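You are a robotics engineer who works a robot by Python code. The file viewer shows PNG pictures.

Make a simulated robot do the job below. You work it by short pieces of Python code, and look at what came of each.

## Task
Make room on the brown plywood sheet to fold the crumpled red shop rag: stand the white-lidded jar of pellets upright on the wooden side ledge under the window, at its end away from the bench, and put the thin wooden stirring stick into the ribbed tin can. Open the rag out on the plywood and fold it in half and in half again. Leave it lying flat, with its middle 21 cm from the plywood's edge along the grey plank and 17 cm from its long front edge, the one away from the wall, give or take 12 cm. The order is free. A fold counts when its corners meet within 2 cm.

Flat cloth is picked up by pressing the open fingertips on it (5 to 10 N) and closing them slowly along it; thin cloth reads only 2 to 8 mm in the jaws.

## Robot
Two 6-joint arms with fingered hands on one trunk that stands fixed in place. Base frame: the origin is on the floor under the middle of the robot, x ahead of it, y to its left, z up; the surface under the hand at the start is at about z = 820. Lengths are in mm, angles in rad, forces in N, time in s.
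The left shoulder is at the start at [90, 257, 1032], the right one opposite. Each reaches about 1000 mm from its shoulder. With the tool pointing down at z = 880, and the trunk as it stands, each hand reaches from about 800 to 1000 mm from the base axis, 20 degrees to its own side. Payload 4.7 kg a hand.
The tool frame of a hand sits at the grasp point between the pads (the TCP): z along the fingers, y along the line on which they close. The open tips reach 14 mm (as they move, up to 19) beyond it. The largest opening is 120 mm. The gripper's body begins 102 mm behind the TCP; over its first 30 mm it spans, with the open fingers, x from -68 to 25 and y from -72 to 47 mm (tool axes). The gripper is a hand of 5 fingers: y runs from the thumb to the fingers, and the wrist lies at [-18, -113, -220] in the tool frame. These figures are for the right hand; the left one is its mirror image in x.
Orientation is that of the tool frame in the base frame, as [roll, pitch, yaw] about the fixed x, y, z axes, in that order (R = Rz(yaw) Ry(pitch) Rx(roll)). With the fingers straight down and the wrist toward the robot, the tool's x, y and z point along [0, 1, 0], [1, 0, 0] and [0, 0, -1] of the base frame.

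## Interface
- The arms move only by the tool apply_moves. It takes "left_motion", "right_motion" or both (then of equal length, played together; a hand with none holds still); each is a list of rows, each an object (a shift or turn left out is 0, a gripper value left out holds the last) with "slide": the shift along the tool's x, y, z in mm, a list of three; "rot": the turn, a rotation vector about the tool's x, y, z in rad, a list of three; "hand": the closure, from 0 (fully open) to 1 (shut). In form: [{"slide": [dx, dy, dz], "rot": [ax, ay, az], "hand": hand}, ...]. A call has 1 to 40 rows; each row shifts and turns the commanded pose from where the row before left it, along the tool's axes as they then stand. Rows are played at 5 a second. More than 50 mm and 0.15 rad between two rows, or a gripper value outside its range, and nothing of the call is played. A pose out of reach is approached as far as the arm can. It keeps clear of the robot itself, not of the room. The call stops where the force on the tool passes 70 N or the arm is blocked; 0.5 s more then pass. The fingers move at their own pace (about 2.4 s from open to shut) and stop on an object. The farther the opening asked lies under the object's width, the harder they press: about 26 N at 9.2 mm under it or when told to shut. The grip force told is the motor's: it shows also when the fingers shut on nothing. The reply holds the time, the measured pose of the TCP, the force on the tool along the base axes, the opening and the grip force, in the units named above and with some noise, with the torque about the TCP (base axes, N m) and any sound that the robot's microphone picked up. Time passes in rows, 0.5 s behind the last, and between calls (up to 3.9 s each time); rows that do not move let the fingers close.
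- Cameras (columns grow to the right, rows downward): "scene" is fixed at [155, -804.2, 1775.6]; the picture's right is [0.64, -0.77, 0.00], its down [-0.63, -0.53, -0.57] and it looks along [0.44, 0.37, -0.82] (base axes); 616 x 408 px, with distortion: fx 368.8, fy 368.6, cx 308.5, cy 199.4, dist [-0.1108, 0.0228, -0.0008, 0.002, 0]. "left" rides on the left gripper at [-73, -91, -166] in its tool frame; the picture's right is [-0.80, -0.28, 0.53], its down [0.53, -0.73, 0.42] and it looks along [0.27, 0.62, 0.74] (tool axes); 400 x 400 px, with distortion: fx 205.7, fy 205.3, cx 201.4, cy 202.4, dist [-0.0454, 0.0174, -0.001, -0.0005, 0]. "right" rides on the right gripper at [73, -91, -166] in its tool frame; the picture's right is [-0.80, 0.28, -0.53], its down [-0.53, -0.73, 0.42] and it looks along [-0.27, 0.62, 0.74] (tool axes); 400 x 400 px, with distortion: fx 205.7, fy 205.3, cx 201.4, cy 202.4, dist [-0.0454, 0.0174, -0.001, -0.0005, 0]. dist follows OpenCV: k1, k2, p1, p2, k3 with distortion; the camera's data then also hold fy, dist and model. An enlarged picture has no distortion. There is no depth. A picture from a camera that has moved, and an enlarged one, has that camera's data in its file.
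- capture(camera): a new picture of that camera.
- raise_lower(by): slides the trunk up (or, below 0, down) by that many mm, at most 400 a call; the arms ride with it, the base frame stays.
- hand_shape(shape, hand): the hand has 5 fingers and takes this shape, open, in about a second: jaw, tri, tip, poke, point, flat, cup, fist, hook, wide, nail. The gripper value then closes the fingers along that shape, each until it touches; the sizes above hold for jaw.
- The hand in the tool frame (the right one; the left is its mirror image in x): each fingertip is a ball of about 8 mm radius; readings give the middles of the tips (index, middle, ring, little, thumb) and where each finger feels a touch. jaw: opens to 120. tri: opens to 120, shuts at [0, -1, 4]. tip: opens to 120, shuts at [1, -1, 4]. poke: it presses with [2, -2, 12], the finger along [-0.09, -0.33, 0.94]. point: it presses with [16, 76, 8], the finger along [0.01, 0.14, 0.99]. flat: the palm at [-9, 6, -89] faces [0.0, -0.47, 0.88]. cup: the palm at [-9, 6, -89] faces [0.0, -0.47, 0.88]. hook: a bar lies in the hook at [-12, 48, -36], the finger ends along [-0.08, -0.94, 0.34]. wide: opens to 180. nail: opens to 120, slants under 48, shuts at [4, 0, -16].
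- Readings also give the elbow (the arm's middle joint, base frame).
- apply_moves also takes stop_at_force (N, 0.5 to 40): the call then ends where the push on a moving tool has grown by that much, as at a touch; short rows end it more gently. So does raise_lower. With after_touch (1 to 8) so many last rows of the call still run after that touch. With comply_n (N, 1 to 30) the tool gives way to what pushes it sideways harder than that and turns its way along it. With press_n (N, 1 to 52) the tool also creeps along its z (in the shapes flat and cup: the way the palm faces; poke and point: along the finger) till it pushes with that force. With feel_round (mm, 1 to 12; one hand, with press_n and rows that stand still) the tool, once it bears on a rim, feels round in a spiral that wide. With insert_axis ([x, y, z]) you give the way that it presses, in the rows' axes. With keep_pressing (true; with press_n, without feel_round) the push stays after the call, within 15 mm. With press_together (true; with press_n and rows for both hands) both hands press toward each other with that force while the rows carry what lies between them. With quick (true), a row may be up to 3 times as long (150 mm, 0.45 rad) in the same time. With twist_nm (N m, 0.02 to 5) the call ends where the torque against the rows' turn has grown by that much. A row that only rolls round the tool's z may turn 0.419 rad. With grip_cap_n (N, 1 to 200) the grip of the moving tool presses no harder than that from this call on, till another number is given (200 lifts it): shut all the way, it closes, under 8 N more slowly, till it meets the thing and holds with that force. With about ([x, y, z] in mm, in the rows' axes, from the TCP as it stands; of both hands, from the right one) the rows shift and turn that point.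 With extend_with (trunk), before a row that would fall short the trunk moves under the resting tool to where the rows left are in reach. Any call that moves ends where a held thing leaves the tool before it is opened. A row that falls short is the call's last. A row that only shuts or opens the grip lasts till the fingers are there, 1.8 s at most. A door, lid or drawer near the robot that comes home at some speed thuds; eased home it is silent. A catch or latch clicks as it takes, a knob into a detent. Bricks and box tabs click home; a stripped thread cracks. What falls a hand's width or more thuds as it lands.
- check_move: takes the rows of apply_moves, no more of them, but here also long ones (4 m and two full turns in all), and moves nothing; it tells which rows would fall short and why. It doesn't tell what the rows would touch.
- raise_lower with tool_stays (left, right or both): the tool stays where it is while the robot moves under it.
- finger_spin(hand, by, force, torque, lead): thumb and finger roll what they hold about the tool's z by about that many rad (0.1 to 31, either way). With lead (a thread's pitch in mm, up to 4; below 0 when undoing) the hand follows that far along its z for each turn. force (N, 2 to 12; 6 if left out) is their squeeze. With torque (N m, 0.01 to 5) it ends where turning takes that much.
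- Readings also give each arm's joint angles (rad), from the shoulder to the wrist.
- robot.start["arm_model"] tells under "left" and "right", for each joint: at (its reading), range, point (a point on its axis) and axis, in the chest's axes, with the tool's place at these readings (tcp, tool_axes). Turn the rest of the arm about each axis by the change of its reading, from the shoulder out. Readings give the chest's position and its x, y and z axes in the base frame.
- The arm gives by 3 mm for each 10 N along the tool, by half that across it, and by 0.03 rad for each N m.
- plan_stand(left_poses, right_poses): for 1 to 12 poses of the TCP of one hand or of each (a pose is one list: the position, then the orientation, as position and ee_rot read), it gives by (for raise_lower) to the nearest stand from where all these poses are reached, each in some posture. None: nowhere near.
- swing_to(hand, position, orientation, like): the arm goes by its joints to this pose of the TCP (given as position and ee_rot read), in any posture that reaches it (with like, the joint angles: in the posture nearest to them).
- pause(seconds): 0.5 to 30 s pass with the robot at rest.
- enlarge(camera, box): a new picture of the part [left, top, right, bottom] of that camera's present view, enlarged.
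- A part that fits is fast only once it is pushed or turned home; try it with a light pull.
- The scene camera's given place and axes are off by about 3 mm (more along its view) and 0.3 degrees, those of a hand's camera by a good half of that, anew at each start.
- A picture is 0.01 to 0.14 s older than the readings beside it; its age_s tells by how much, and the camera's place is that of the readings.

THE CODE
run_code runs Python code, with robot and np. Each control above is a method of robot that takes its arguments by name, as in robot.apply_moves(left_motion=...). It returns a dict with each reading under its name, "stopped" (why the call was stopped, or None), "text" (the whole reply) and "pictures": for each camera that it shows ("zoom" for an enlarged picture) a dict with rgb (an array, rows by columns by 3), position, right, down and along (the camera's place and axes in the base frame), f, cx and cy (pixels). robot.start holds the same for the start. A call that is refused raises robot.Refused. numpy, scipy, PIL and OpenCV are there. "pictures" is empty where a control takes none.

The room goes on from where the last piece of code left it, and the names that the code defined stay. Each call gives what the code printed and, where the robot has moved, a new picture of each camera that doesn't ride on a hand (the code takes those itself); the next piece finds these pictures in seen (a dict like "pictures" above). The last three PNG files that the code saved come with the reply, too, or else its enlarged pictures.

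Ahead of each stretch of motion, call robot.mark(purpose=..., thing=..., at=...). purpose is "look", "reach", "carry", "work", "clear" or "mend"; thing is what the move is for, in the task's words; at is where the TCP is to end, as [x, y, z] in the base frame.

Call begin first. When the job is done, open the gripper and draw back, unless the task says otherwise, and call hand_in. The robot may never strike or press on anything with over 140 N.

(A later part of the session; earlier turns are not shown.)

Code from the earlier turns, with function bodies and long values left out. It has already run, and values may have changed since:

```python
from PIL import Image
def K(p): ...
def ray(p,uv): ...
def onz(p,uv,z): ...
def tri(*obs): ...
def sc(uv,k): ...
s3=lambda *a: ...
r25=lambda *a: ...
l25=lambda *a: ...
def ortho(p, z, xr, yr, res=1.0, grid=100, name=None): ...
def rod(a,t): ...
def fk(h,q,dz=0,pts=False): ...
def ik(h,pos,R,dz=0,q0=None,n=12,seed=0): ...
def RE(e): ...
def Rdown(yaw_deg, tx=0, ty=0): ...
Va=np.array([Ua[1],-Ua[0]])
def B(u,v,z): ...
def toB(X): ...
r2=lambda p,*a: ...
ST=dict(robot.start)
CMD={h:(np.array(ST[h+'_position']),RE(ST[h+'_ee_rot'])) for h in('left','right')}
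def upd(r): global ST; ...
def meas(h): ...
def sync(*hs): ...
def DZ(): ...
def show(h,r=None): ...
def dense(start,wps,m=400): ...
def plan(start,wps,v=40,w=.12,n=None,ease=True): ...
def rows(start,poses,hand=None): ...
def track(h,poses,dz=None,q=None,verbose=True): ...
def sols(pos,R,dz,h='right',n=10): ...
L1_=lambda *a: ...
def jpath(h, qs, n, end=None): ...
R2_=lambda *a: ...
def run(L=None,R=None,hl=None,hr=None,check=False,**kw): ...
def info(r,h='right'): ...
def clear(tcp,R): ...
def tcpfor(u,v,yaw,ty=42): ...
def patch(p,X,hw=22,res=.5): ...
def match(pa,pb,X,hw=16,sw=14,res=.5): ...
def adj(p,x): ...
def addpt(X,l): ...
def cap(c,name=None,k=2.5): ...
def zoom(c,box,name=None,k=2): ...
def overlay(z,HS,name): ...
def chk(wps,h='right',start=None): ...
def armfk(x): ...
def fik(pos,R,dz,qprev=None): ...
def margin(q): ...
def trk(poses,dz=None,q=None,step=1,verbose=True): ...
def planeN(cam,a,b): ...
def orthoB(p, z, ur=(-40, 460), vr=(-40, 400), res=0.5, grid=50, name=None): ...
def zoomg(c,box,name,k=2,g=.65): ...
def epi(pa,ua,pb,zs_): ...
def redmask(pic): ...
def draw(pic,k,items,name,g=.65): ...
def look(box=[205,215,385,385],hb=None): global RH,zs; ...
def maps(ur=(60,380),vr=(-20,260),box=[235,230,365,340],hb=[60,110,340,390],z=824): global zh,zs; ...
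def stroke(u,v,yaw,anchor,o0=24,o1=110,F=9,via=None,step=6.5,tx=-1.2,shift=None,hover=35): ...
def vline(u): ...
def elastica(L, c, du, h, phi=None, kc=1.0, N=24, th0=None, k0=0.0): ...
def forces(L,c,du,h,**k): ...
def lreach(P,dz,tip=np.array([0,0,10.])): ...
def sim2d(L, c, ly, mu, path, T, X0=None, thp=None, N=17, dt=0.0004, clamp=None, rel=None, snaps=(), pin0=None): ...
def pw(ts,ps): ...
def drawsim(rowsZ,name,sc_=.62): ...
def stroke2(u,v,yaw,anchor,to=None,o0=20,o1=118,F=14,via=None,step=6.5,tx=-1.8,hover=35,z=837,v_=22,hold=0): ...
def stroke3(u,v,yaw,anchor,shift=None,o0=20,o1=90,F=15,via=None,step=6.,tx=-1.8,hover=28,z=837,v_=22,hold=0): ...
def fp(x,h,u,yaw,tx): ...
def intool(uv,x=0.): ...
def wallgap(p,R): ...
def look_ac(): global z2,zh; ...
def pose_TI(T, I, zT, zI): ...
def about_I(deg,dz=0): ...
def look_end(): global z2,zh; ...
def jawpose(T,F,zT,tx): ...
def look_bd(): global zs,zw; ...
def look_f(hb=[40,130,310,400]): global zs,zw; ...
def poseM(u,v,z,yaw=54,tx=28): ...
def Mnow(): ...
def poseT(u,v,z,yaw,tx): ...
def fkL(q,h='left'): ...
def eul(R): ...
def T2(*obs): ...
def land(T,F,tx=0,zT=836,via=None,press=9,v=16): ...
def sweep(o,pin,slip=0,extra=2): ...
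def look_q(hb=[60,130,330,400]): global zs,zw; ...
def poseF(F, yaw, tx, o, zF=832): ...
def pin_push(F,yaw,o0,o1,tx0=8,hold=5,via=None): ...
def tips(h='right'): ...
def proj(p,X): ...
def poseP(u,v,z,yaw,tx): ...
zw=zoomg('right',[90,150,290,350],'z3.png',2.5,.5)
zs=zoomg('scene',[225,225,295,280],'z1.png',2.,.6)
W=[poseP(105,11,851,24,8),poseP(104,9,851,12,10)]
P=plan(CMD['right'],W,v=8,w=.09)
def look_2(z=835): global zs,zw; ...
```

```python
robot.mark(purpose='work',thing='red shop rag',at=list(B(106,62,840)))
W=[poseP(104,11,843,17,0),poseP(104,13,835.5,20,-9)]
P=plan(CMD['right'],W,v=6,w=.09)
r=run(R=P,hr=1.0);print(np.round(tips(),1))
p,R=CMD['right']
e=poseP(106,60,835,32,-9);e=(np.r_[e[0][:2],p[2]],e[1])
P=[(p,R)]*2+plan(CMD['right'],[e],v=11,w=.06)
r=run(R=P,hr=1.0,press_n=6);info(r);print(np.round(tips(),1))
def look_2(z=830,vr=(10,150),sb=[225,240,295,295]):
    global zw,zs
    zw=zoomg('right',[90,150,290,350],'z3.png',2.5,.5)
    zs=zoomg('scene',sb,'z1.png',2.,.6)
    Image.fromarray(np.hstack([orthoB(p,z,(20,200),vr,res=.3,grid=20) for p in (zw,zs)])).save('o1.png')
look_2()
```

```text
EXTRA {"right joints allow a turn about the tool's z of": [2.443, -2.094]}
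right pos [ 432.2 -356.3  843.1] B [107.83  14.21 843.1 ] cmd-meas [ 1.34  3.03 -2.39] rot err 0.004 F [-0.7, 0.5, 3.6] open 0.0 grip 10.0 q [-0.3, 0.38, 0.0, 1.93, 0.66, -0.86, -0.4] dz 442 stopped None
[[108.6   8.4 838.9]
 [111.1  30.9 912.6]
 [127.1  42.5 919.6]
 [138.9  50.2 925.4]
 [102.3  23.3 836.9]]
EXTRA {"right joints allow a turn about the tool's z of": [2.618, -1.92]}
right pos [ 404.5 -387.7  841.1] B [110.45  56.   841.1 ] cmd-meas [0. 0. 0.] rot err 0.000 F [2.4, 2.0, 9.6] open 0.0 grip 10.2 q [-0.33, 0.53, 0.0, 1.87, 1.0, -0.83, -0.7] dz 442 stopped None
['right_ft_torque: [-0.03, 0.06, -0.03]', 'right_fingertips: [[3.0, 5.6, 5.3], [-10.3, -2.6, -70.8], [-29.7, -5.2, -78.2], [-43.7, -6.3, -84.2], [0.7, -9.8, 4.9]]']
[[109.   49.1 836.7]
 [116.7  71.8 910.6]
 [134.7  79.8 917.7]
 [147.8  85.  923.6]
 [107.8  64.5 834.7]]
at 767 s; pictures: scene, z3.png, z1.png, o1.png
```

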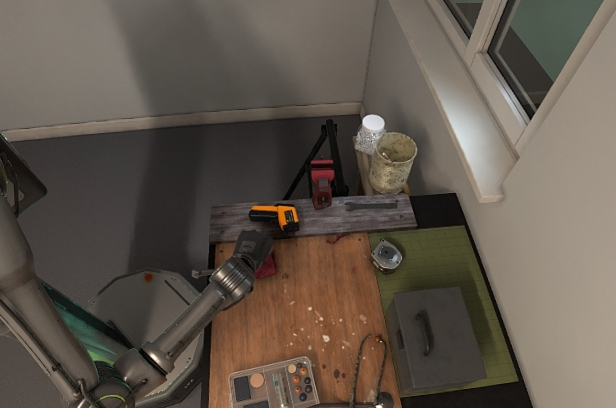

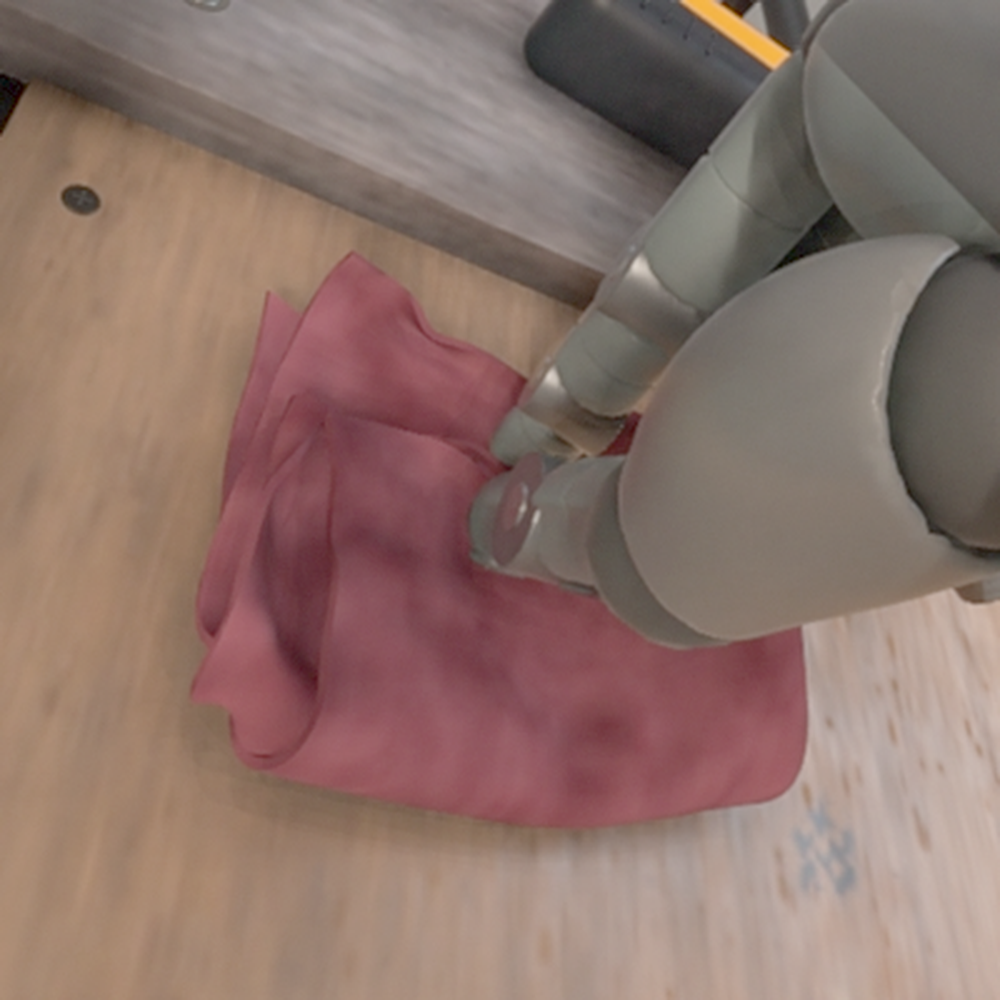

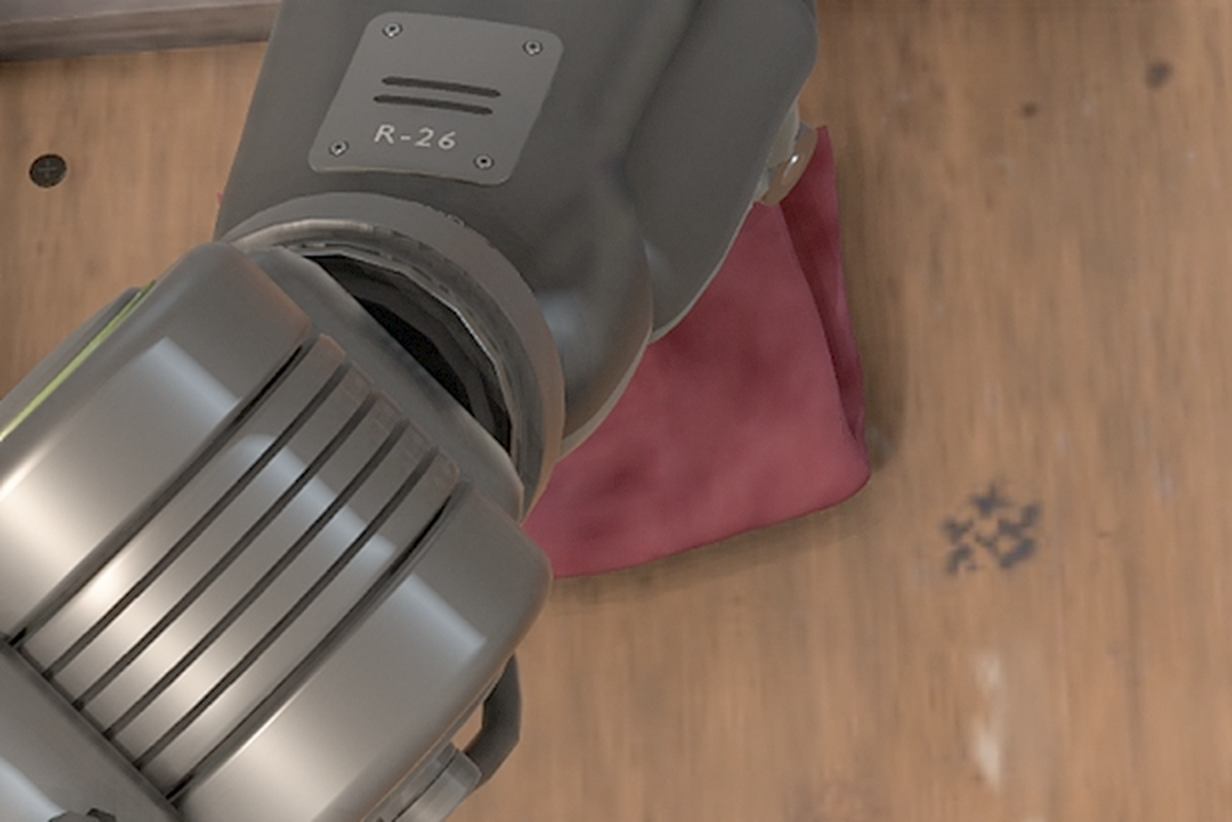

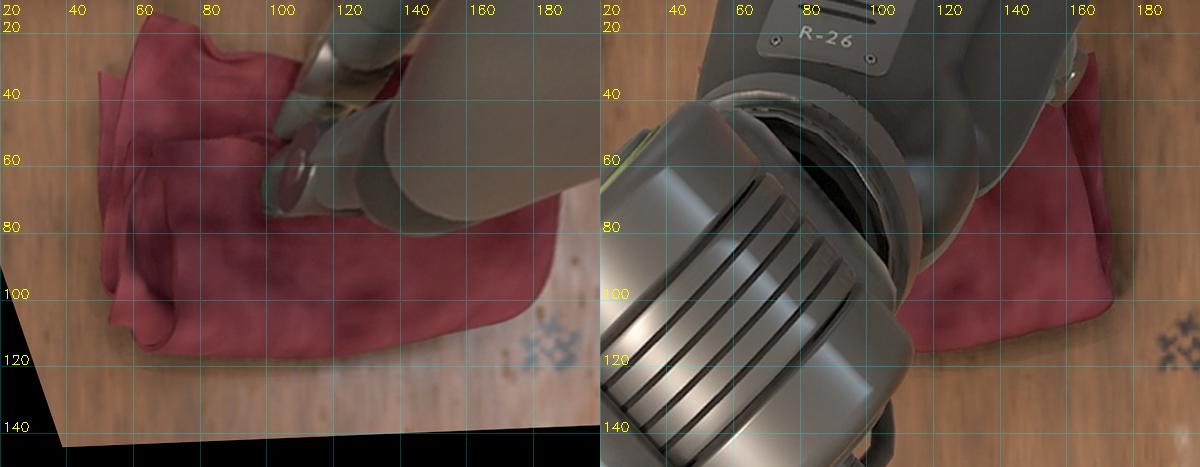

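```python
t=tips();T0=t[4].copy()
def poseT2(T,yaw,tx,o):
    R=Rdown(yaw,tx=tx);return (B(*T)-R@np.array([0.4,-(o/2+10.3),4.4]),R)
T0[2]=834.7
robot.mark(purpose='work',thing='red shop rag',at=list(B(105,42,838)))
seq=[(33,-11,4),(36,-14,12),(40,-16,20),(45,-16,28),(50,-14,30),(54,-10,30),(56,-5,30),(56,-1,30),(56,2,30),(56,3,30)]
P=[poseT2(T0+[0,0,-.5],y,tx,o) for y,tx,o in seq]
r=run(R=P,hr=[1-30/120]*len(P),grip_cap_n=1);info(r);print(np.round(tips(),1))
look_2()
```

```text
EXTRA {"right joints allow a turn about the tool's z of": [2.967, -1.222]}
right pos [ 409.7 -370.4  836.3] B [101.89  40.09 836.3 ] cmd-meas [ 1.5  -0.53  0.97] rot err 0.010 F [1.3, 1.2, 10.1] open 29.3 grip 0.0 q [-0.15, 0.5, 0.0, 1.82, 0.97, -1.29, -0.96] dz 442 stopped None
['right_ft_torque: [-0.22, 0.12, 0.01]', 'right_fingertips: [[-0.7, 24.4, 4.5], [-10.4, -3.6, -56.2], [-29.7, -7.7, -66.4], [-43.0, -10.7, -73.4], [0.4, -25.4, 4.0]]']
[[ 97.8  16.3 830.3]
 [112.1  38.2 892.6]
 [131.7  37.8 903. ]
 [145.3  37.8 910.2]
 [106.5  65.3 833.8]]
at 769 s; pictures: scene, z3.png, z1.png, o1.png
```

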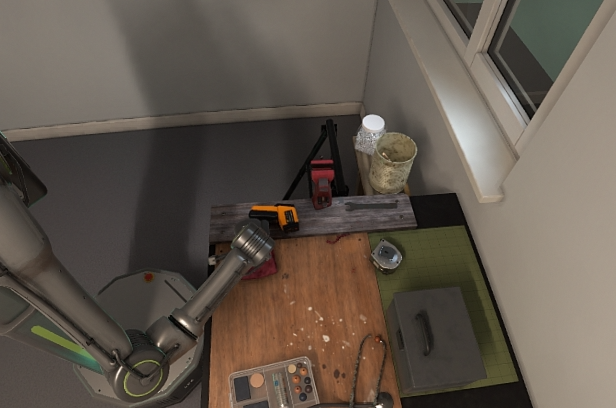

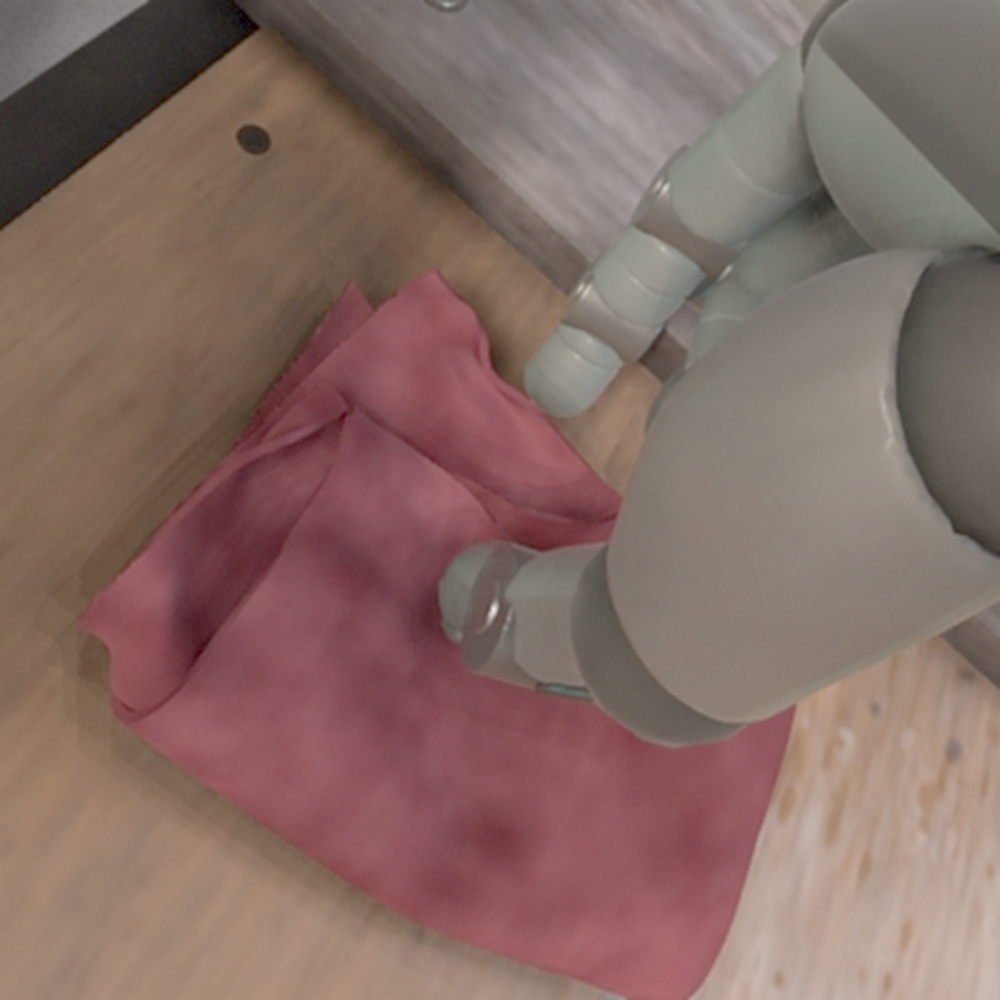

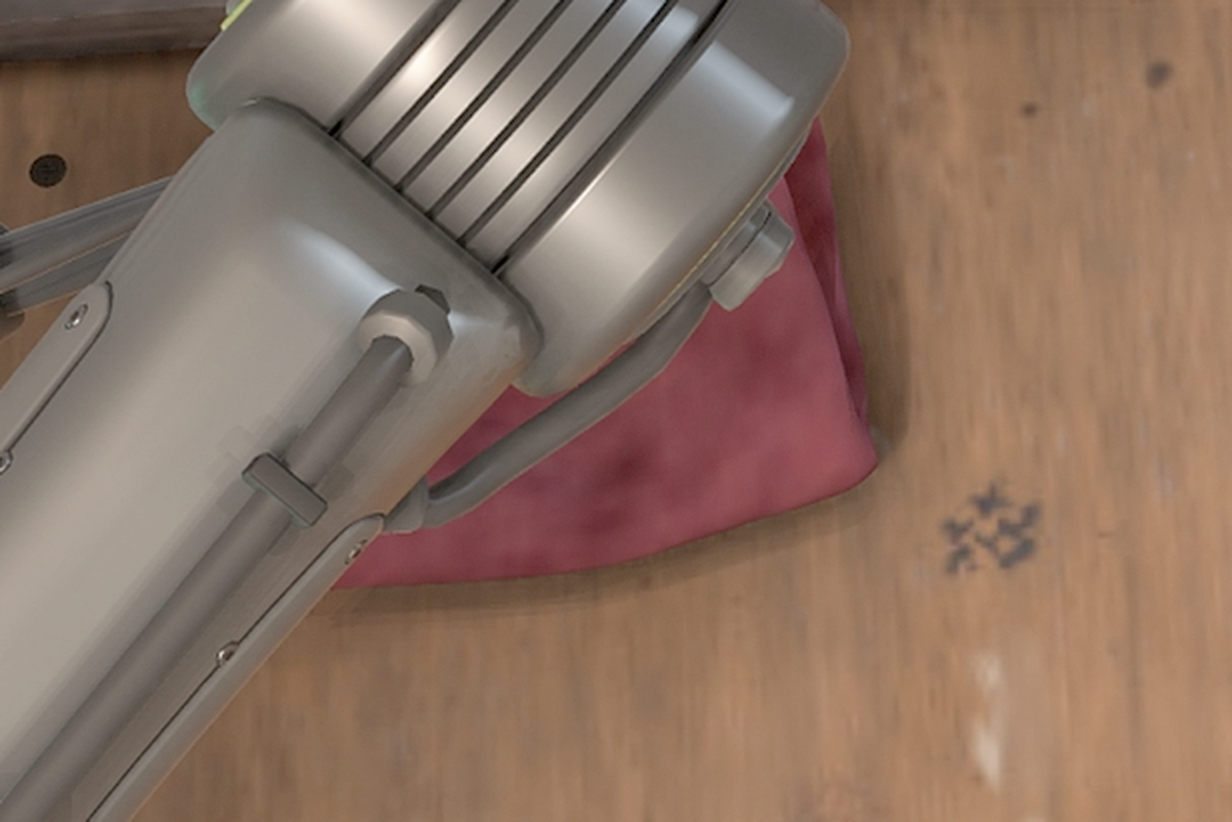

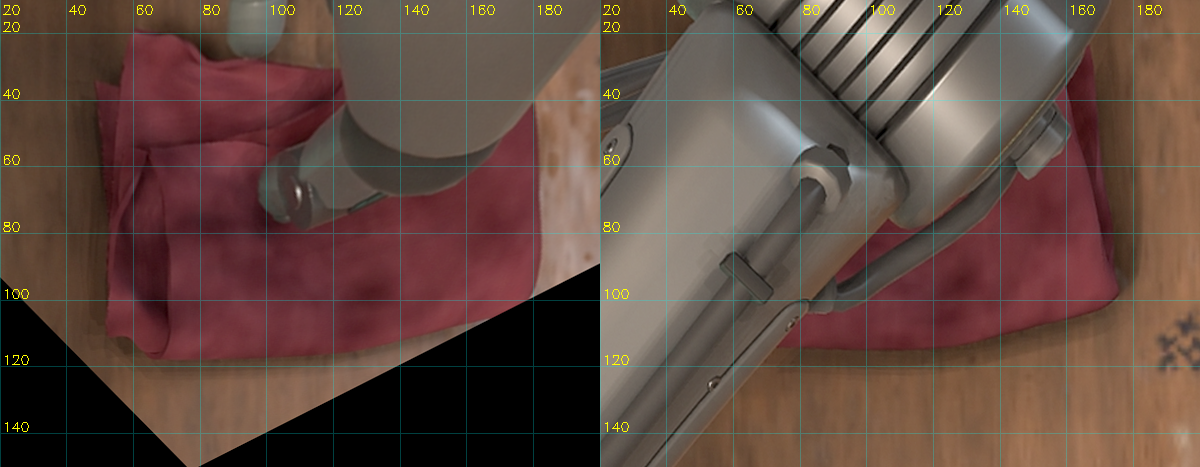

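```python
t=tips();T0=t[4].copy();p0,R0=meas('right');sync('right')
robot.mark(purpose='work',thing='red shop rag',at=list(p0+[0,0,3]))
off=p0-poseT2(T0,56,3.5,29.3)[0]
P=[poseT2(T0+[0,0,dz],55,tx,29.3) for dz,tx in((2,4),(4,5),(5.5,5.5),(5.5,5.5))]
P=[(p+off,R) for p,R in P]
r=run(R=P,hr=1-30/120);print(np.round(tips(),1))
zw1=zoomg('right',[130,190,250,310],'z2.png',2.5,.5)
t=tips()
if abs(ST['right_force'][2])<2.5 and 835.5<t[4][2]<839.5 and 830.3<t[0][2]<834.5:
    r=run(R=[CMD['right']]*8,hr=1-4/120,grip_cap_n=3);info(r);print(np.round(tips(),1))
look_2()
zw2=zoomg('right',[130,190,250,310],'z1.png',2.5,.5)
```

```text
EXTRA {"right joints allow a turn about the tool's z of": [2.793, -1.047]}
right pos [ 407.9 -373.4  837. ] B [102.74  43.49 837.  ] cmd-meas [2.21 2.81 3.92] rot err 0.009 F [-1.1, -0.9, 1.6] open 30.5 grip 0.0 q [-0.14, 0.49, 0.0, 1.83, 0.93, -1.32, -0.91] dz 439 stopped None
[[ 99.   21.2 829.6]
 [113.   42.7 893.5]
 [132.7  40.  903.6]
 [146.3  40.  910.8]
 [106.4  69.9 835.3]]
at 771 s; pictures: scene, z3.png, o1.png, z1.png
```

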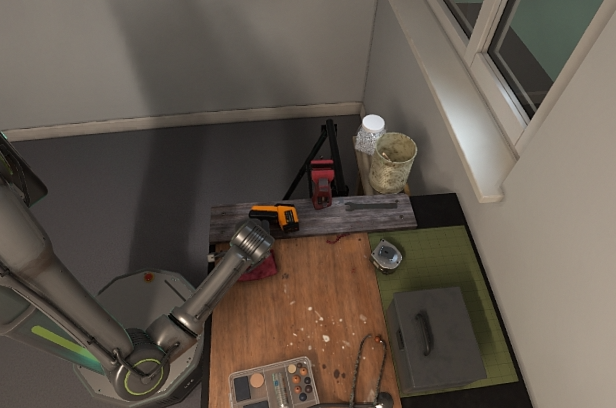

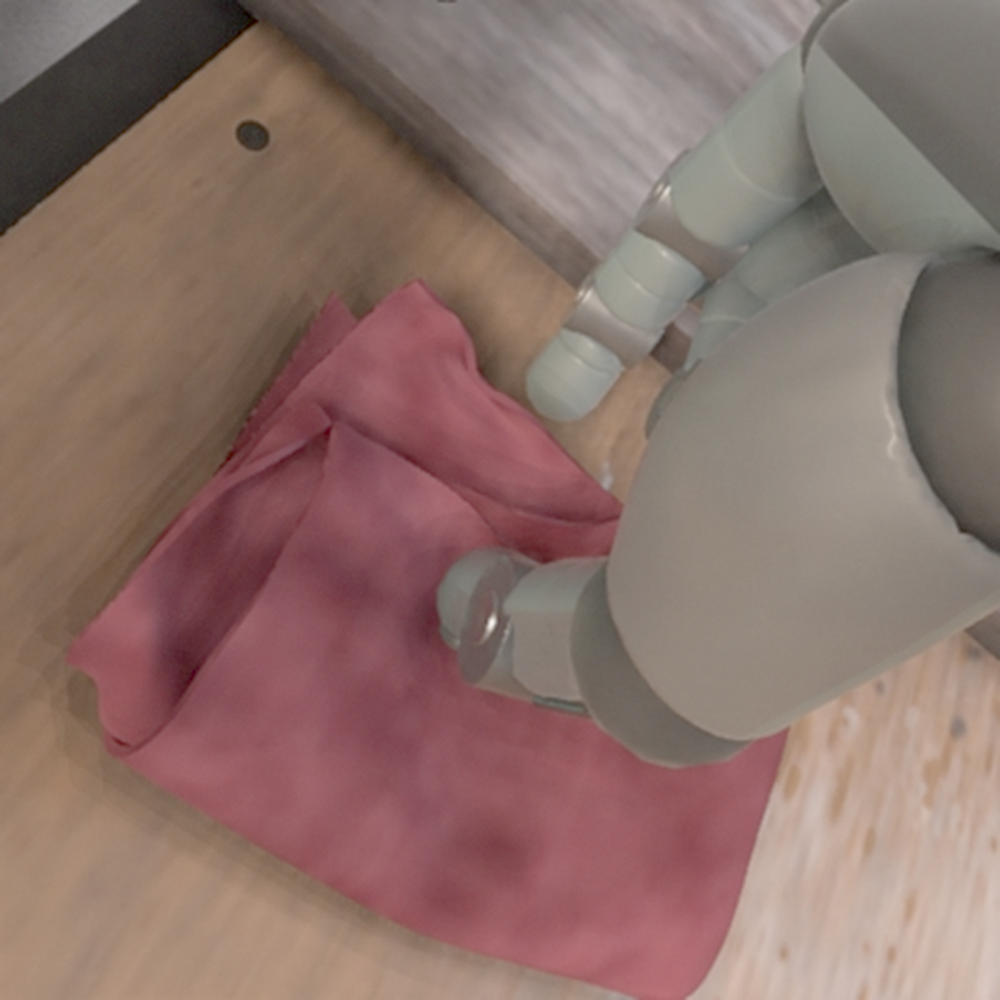

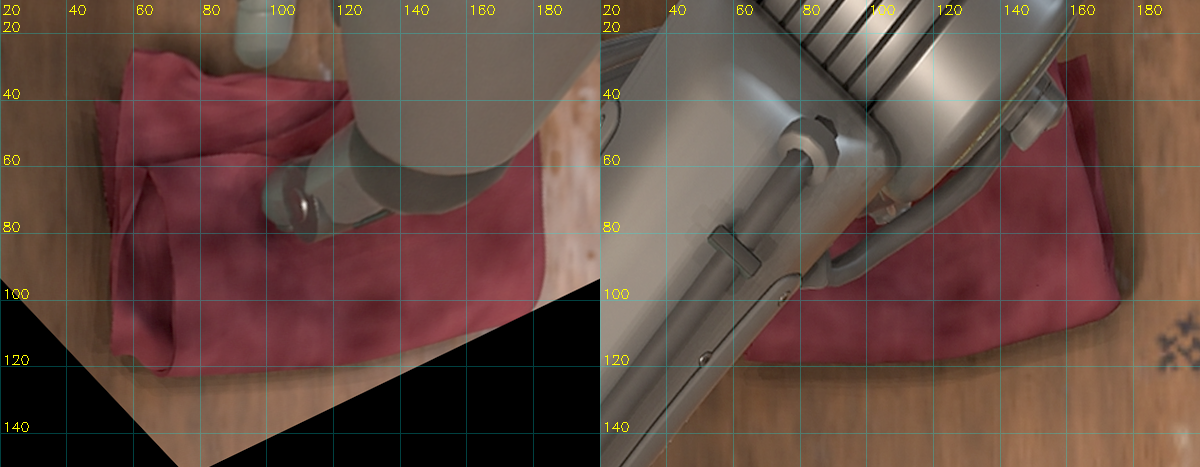

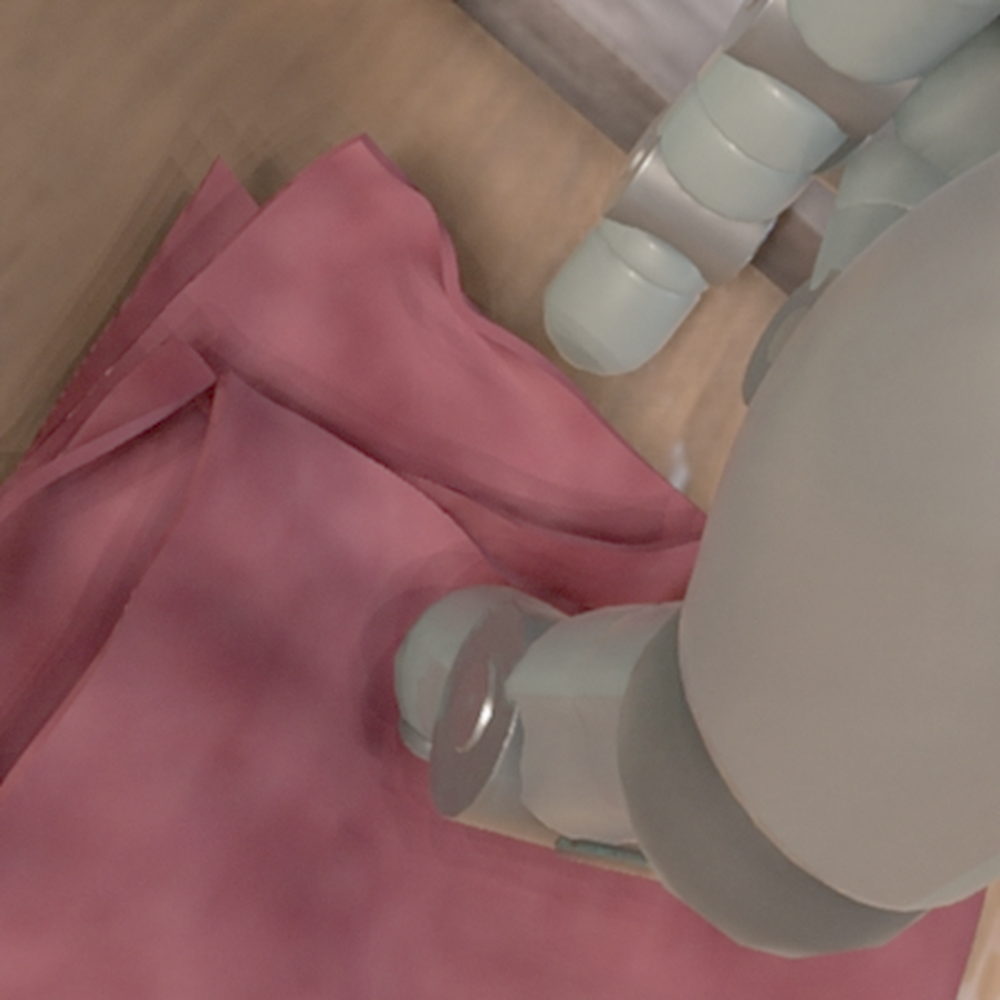

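```python
p,R=CMD['right']
P=[(p+[0,0,1.2],R)]+[(p+[0,0,2.3],R)]*9
h0=1-30/120
r=run(R=P,hr=[h0]*3+[1-4/120]*7,grip_cap_n=3);info(r);print(np.round(tips(),1))
look_2()
zw2=zoomg('right',[130,190,250,310],'z1.png',2.5,.5)
```

```text
EXTRA {'left_mean force': [-0.04, 0.07, -0.15], 'right_mean force': [-0.28, -0.32, 0.56], "right joints allow a turn about the tool's z of": [2.793, -1.047]}
right pos [ 408.9 -372.2  838.8] B [102.6   41.93 838.8 ] cmd-meas [1.21 1.61 4.42] rot err 0.009 F [0.0, 0.1, 0.0] open 5.3 grip 3.2 q [-0.14, 0.5, 0.0, 1.84, 0.93, -1.32, -0.91] dz 439 stopped None
['right_ft_torque: [-0.01, 0.03, -0.02]', 'right_fingertips: [[2.0, 8.0, 4.1], [-9.8, -3.5, -62.2], [-28.2, -7.2, -71.5], [-43.5, -7.8, -78.9], [0.6, -11.8, 3.3]]']
[[ 99.3  34.8 834. ]
 [112.3  38.1 901. ]
 [131.   37.7 910.5]
 [146.1  35.  917.8]
 [104.1  53.9 836.6]]
at 773 s; pictures: scene, z3.png, o1.png, z1.png
```

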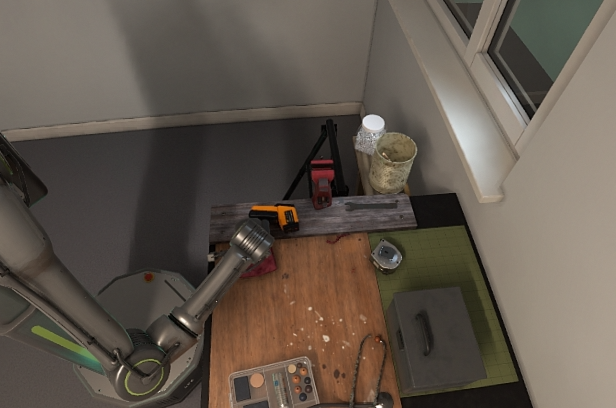

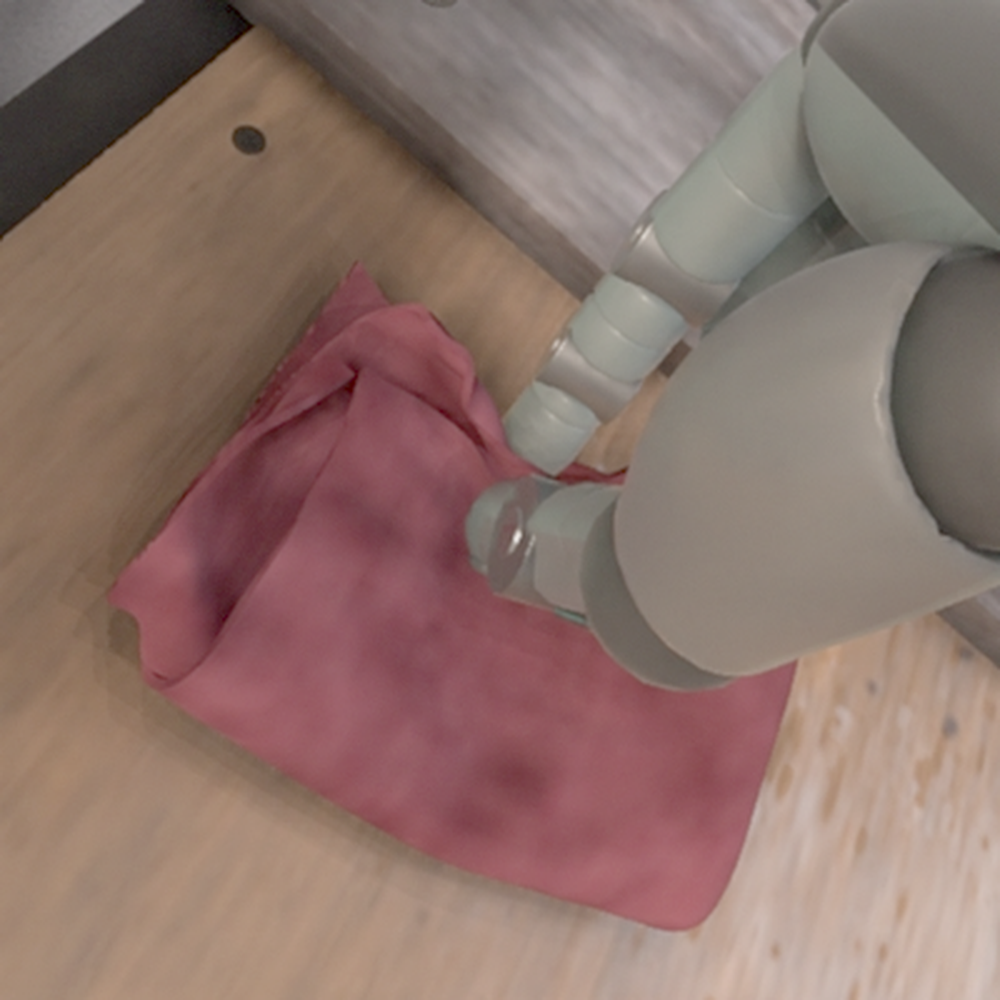

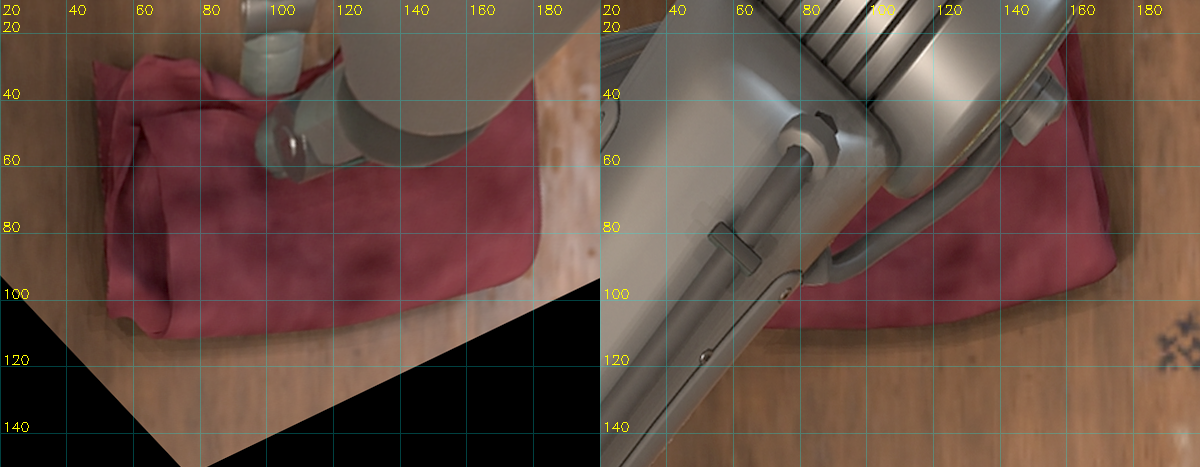

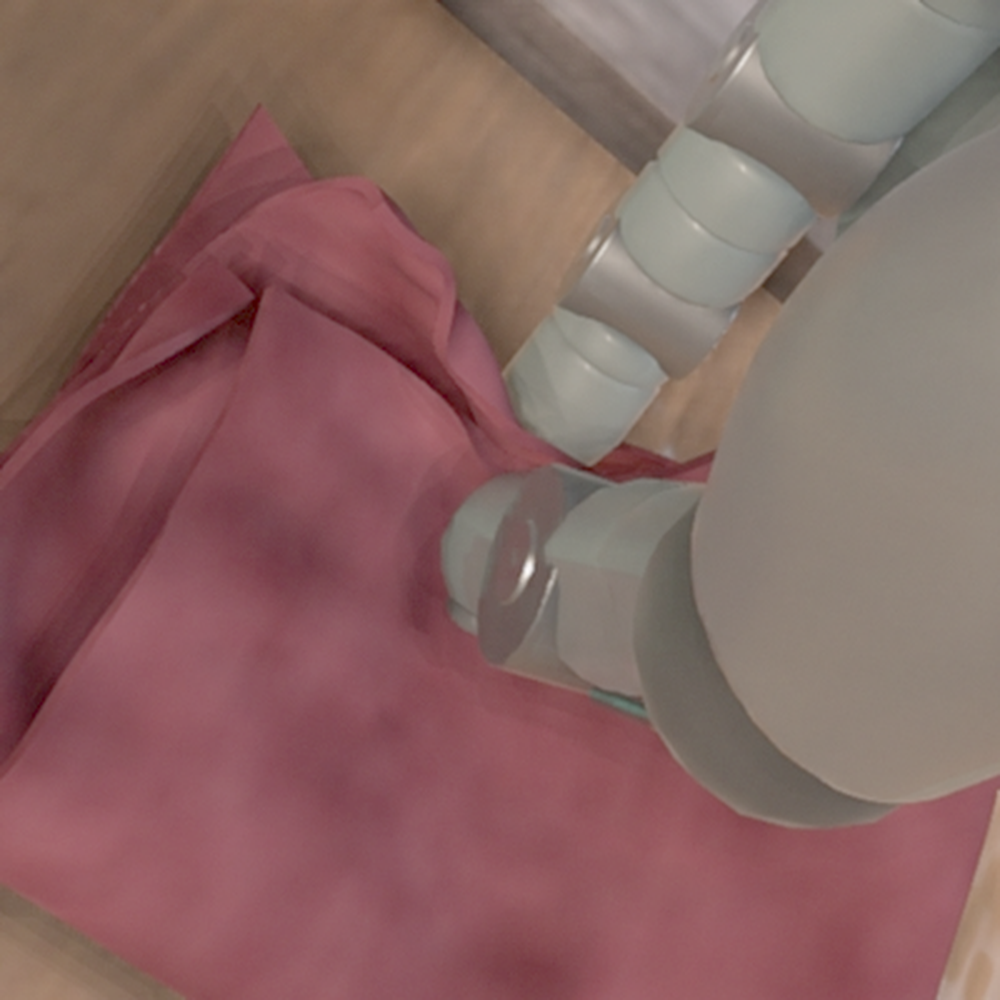

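```python
t=tips();T0=t[4].copy();p0,R0=meas('right');sync('right')
robot.mark(purpose='mend',thing='red shop rag',at=list(B(100,40,840)))
off=p0-poseT2(T0,55,5.5,3)[0]
seq=[(-1,3,6,1),(-2,0,14,4),(-2.5,-4,22,8),(-2.5,-8,24,12),(-2.5,-10,24,14),(-2.5,-10,24,15)]
P=[poseT2(T0+[0,dv,dz],55,tx,o) for dz,tx,o,dv in seq]
P=[(p+off,R) for p,R in P]
r=run(R=P,hr=1-24/120,grip_cap_n=1);info(r);print(np.round(tips(),1))
look_2()
zw2=zoomg('right',[130,190,250,310],'z1.png',2.5,.5)
```

```text
EXTRA {"right joints allow a turn about the tool's z of": [2.967, -1.396]}
right pos [ 404.2 -373.8  841.7] B [100.41  46.39 841.7 ] cmd-meas [-0.73 -1.61 -0.44] rot err 0.006 F [0.9, 0.5, 3.2] open 24.9 grip 0.0 q [-0.23, 0.58, 0.0, 1.76, 1.29, -1.07, -1.14] dz 439 stopped None
['right_ft_torque: [-0.05, 0.01, 0.0]', 'right_fingertips: [[1.2, 19.9, 4.8], [-10.3, -4.3, -56.3], [-28.6, -8.1, -66.6], [-43.5, -9.1, -72.3], [1.0, -20.4, 2.4]]']
[[ 95.8  26.5 840.3]
 [112.9  58.2 896.5]
 [131.8  60.5 906. ]
 [146.8  59.9 911.4]
 [102.8  66.  835.9]]
at 775 s; pictures: scene, z3.png, o1.png, z1.png
```

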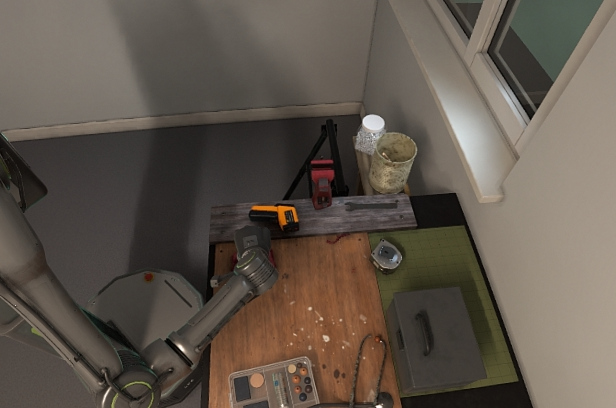

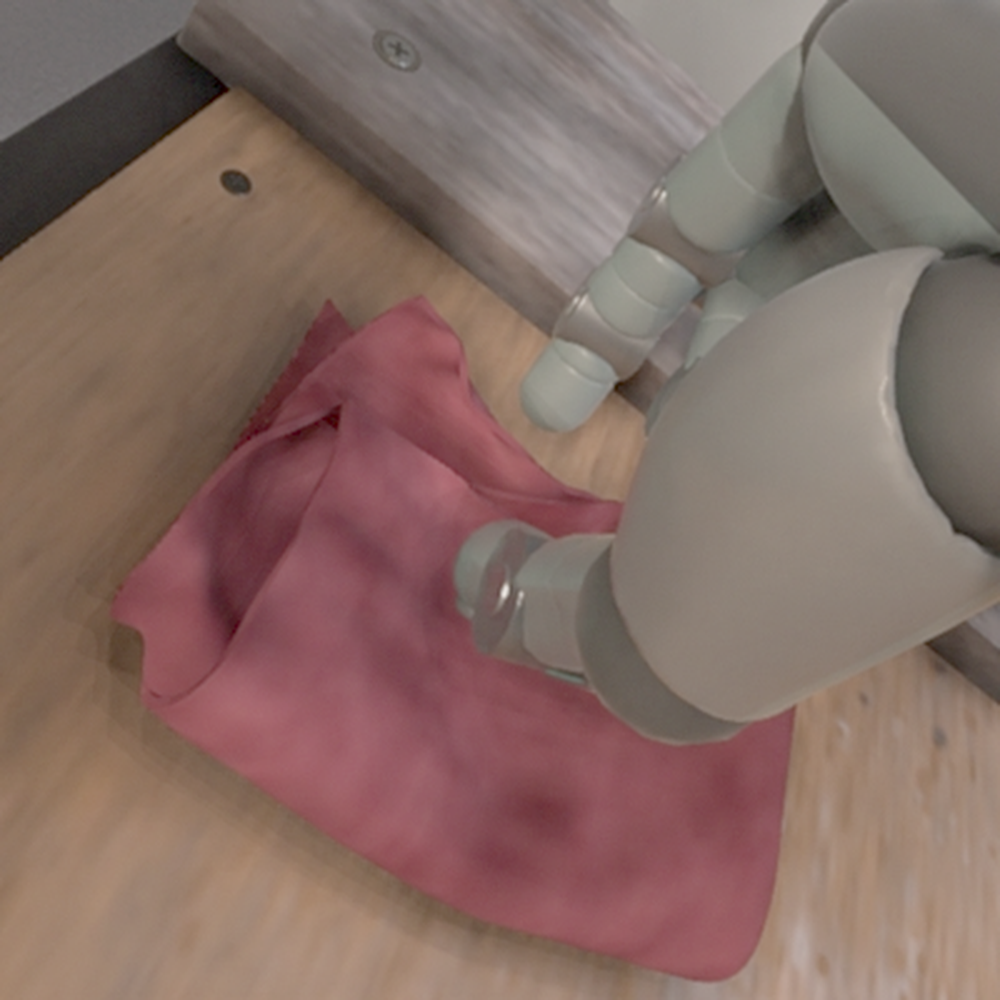

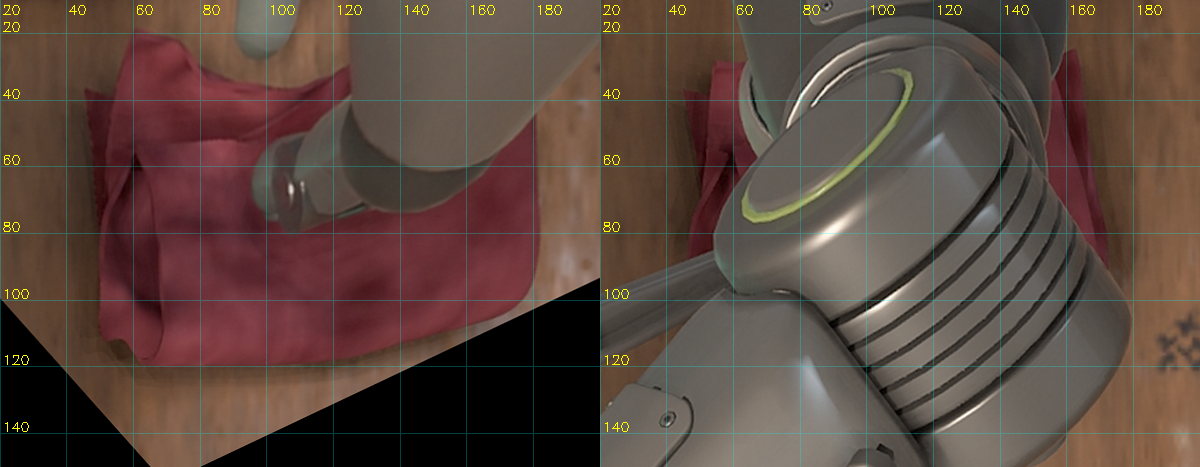

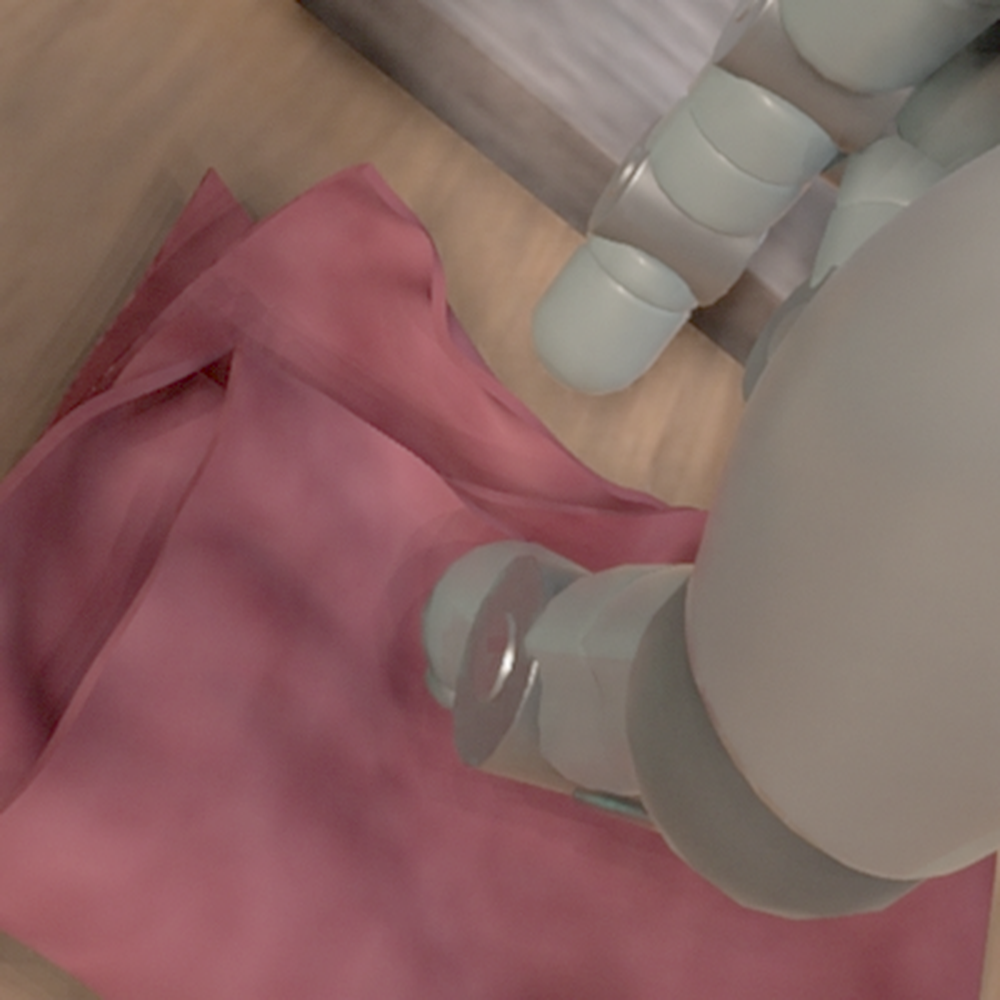

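```python
p,R=CMD['right']
robot.mark(purpose='mend',thing='red shop rag',at=list(p+[0,0,36]))
R2=Rdown(54,tx=0)
P=plan(CMD['right'],[(p+[0,0,36]+np.r_[5*Va,0],R2)],v=6)
r=run(R=P,hr=[1-24/120]*2+[1-44/120]*(len(P)-2),grip_cap_n=200);sync('right');print(np.round(tips(),1))
look_2()
```

```text
EXTRA {"right joints allow a turn about the tool's z of": [2.793, -1.222]}
right pos [ 400.2 -378.5  876. ] B [100.9   52.54 876.  ] cmd-meas [-0.26 -0.45  1.26] rot err 0.003 F [0.7, 0.6, 0.5] open 45.1 grip 0.0 q [-0.2, 0.6, 0.0, 1.93, 1.07, -1.23, -0.86] dz 439 stopped None
[[ 95.8  23.4 870.4]
 [111.7  55.2 932.3]
 [130.4  56.2 942.6]
 [145.2  54.9 948.3]
 [105.7  84.3 873.7]]
at 777 s; pictures: scene, z3.png, z1.png, o1.png
```

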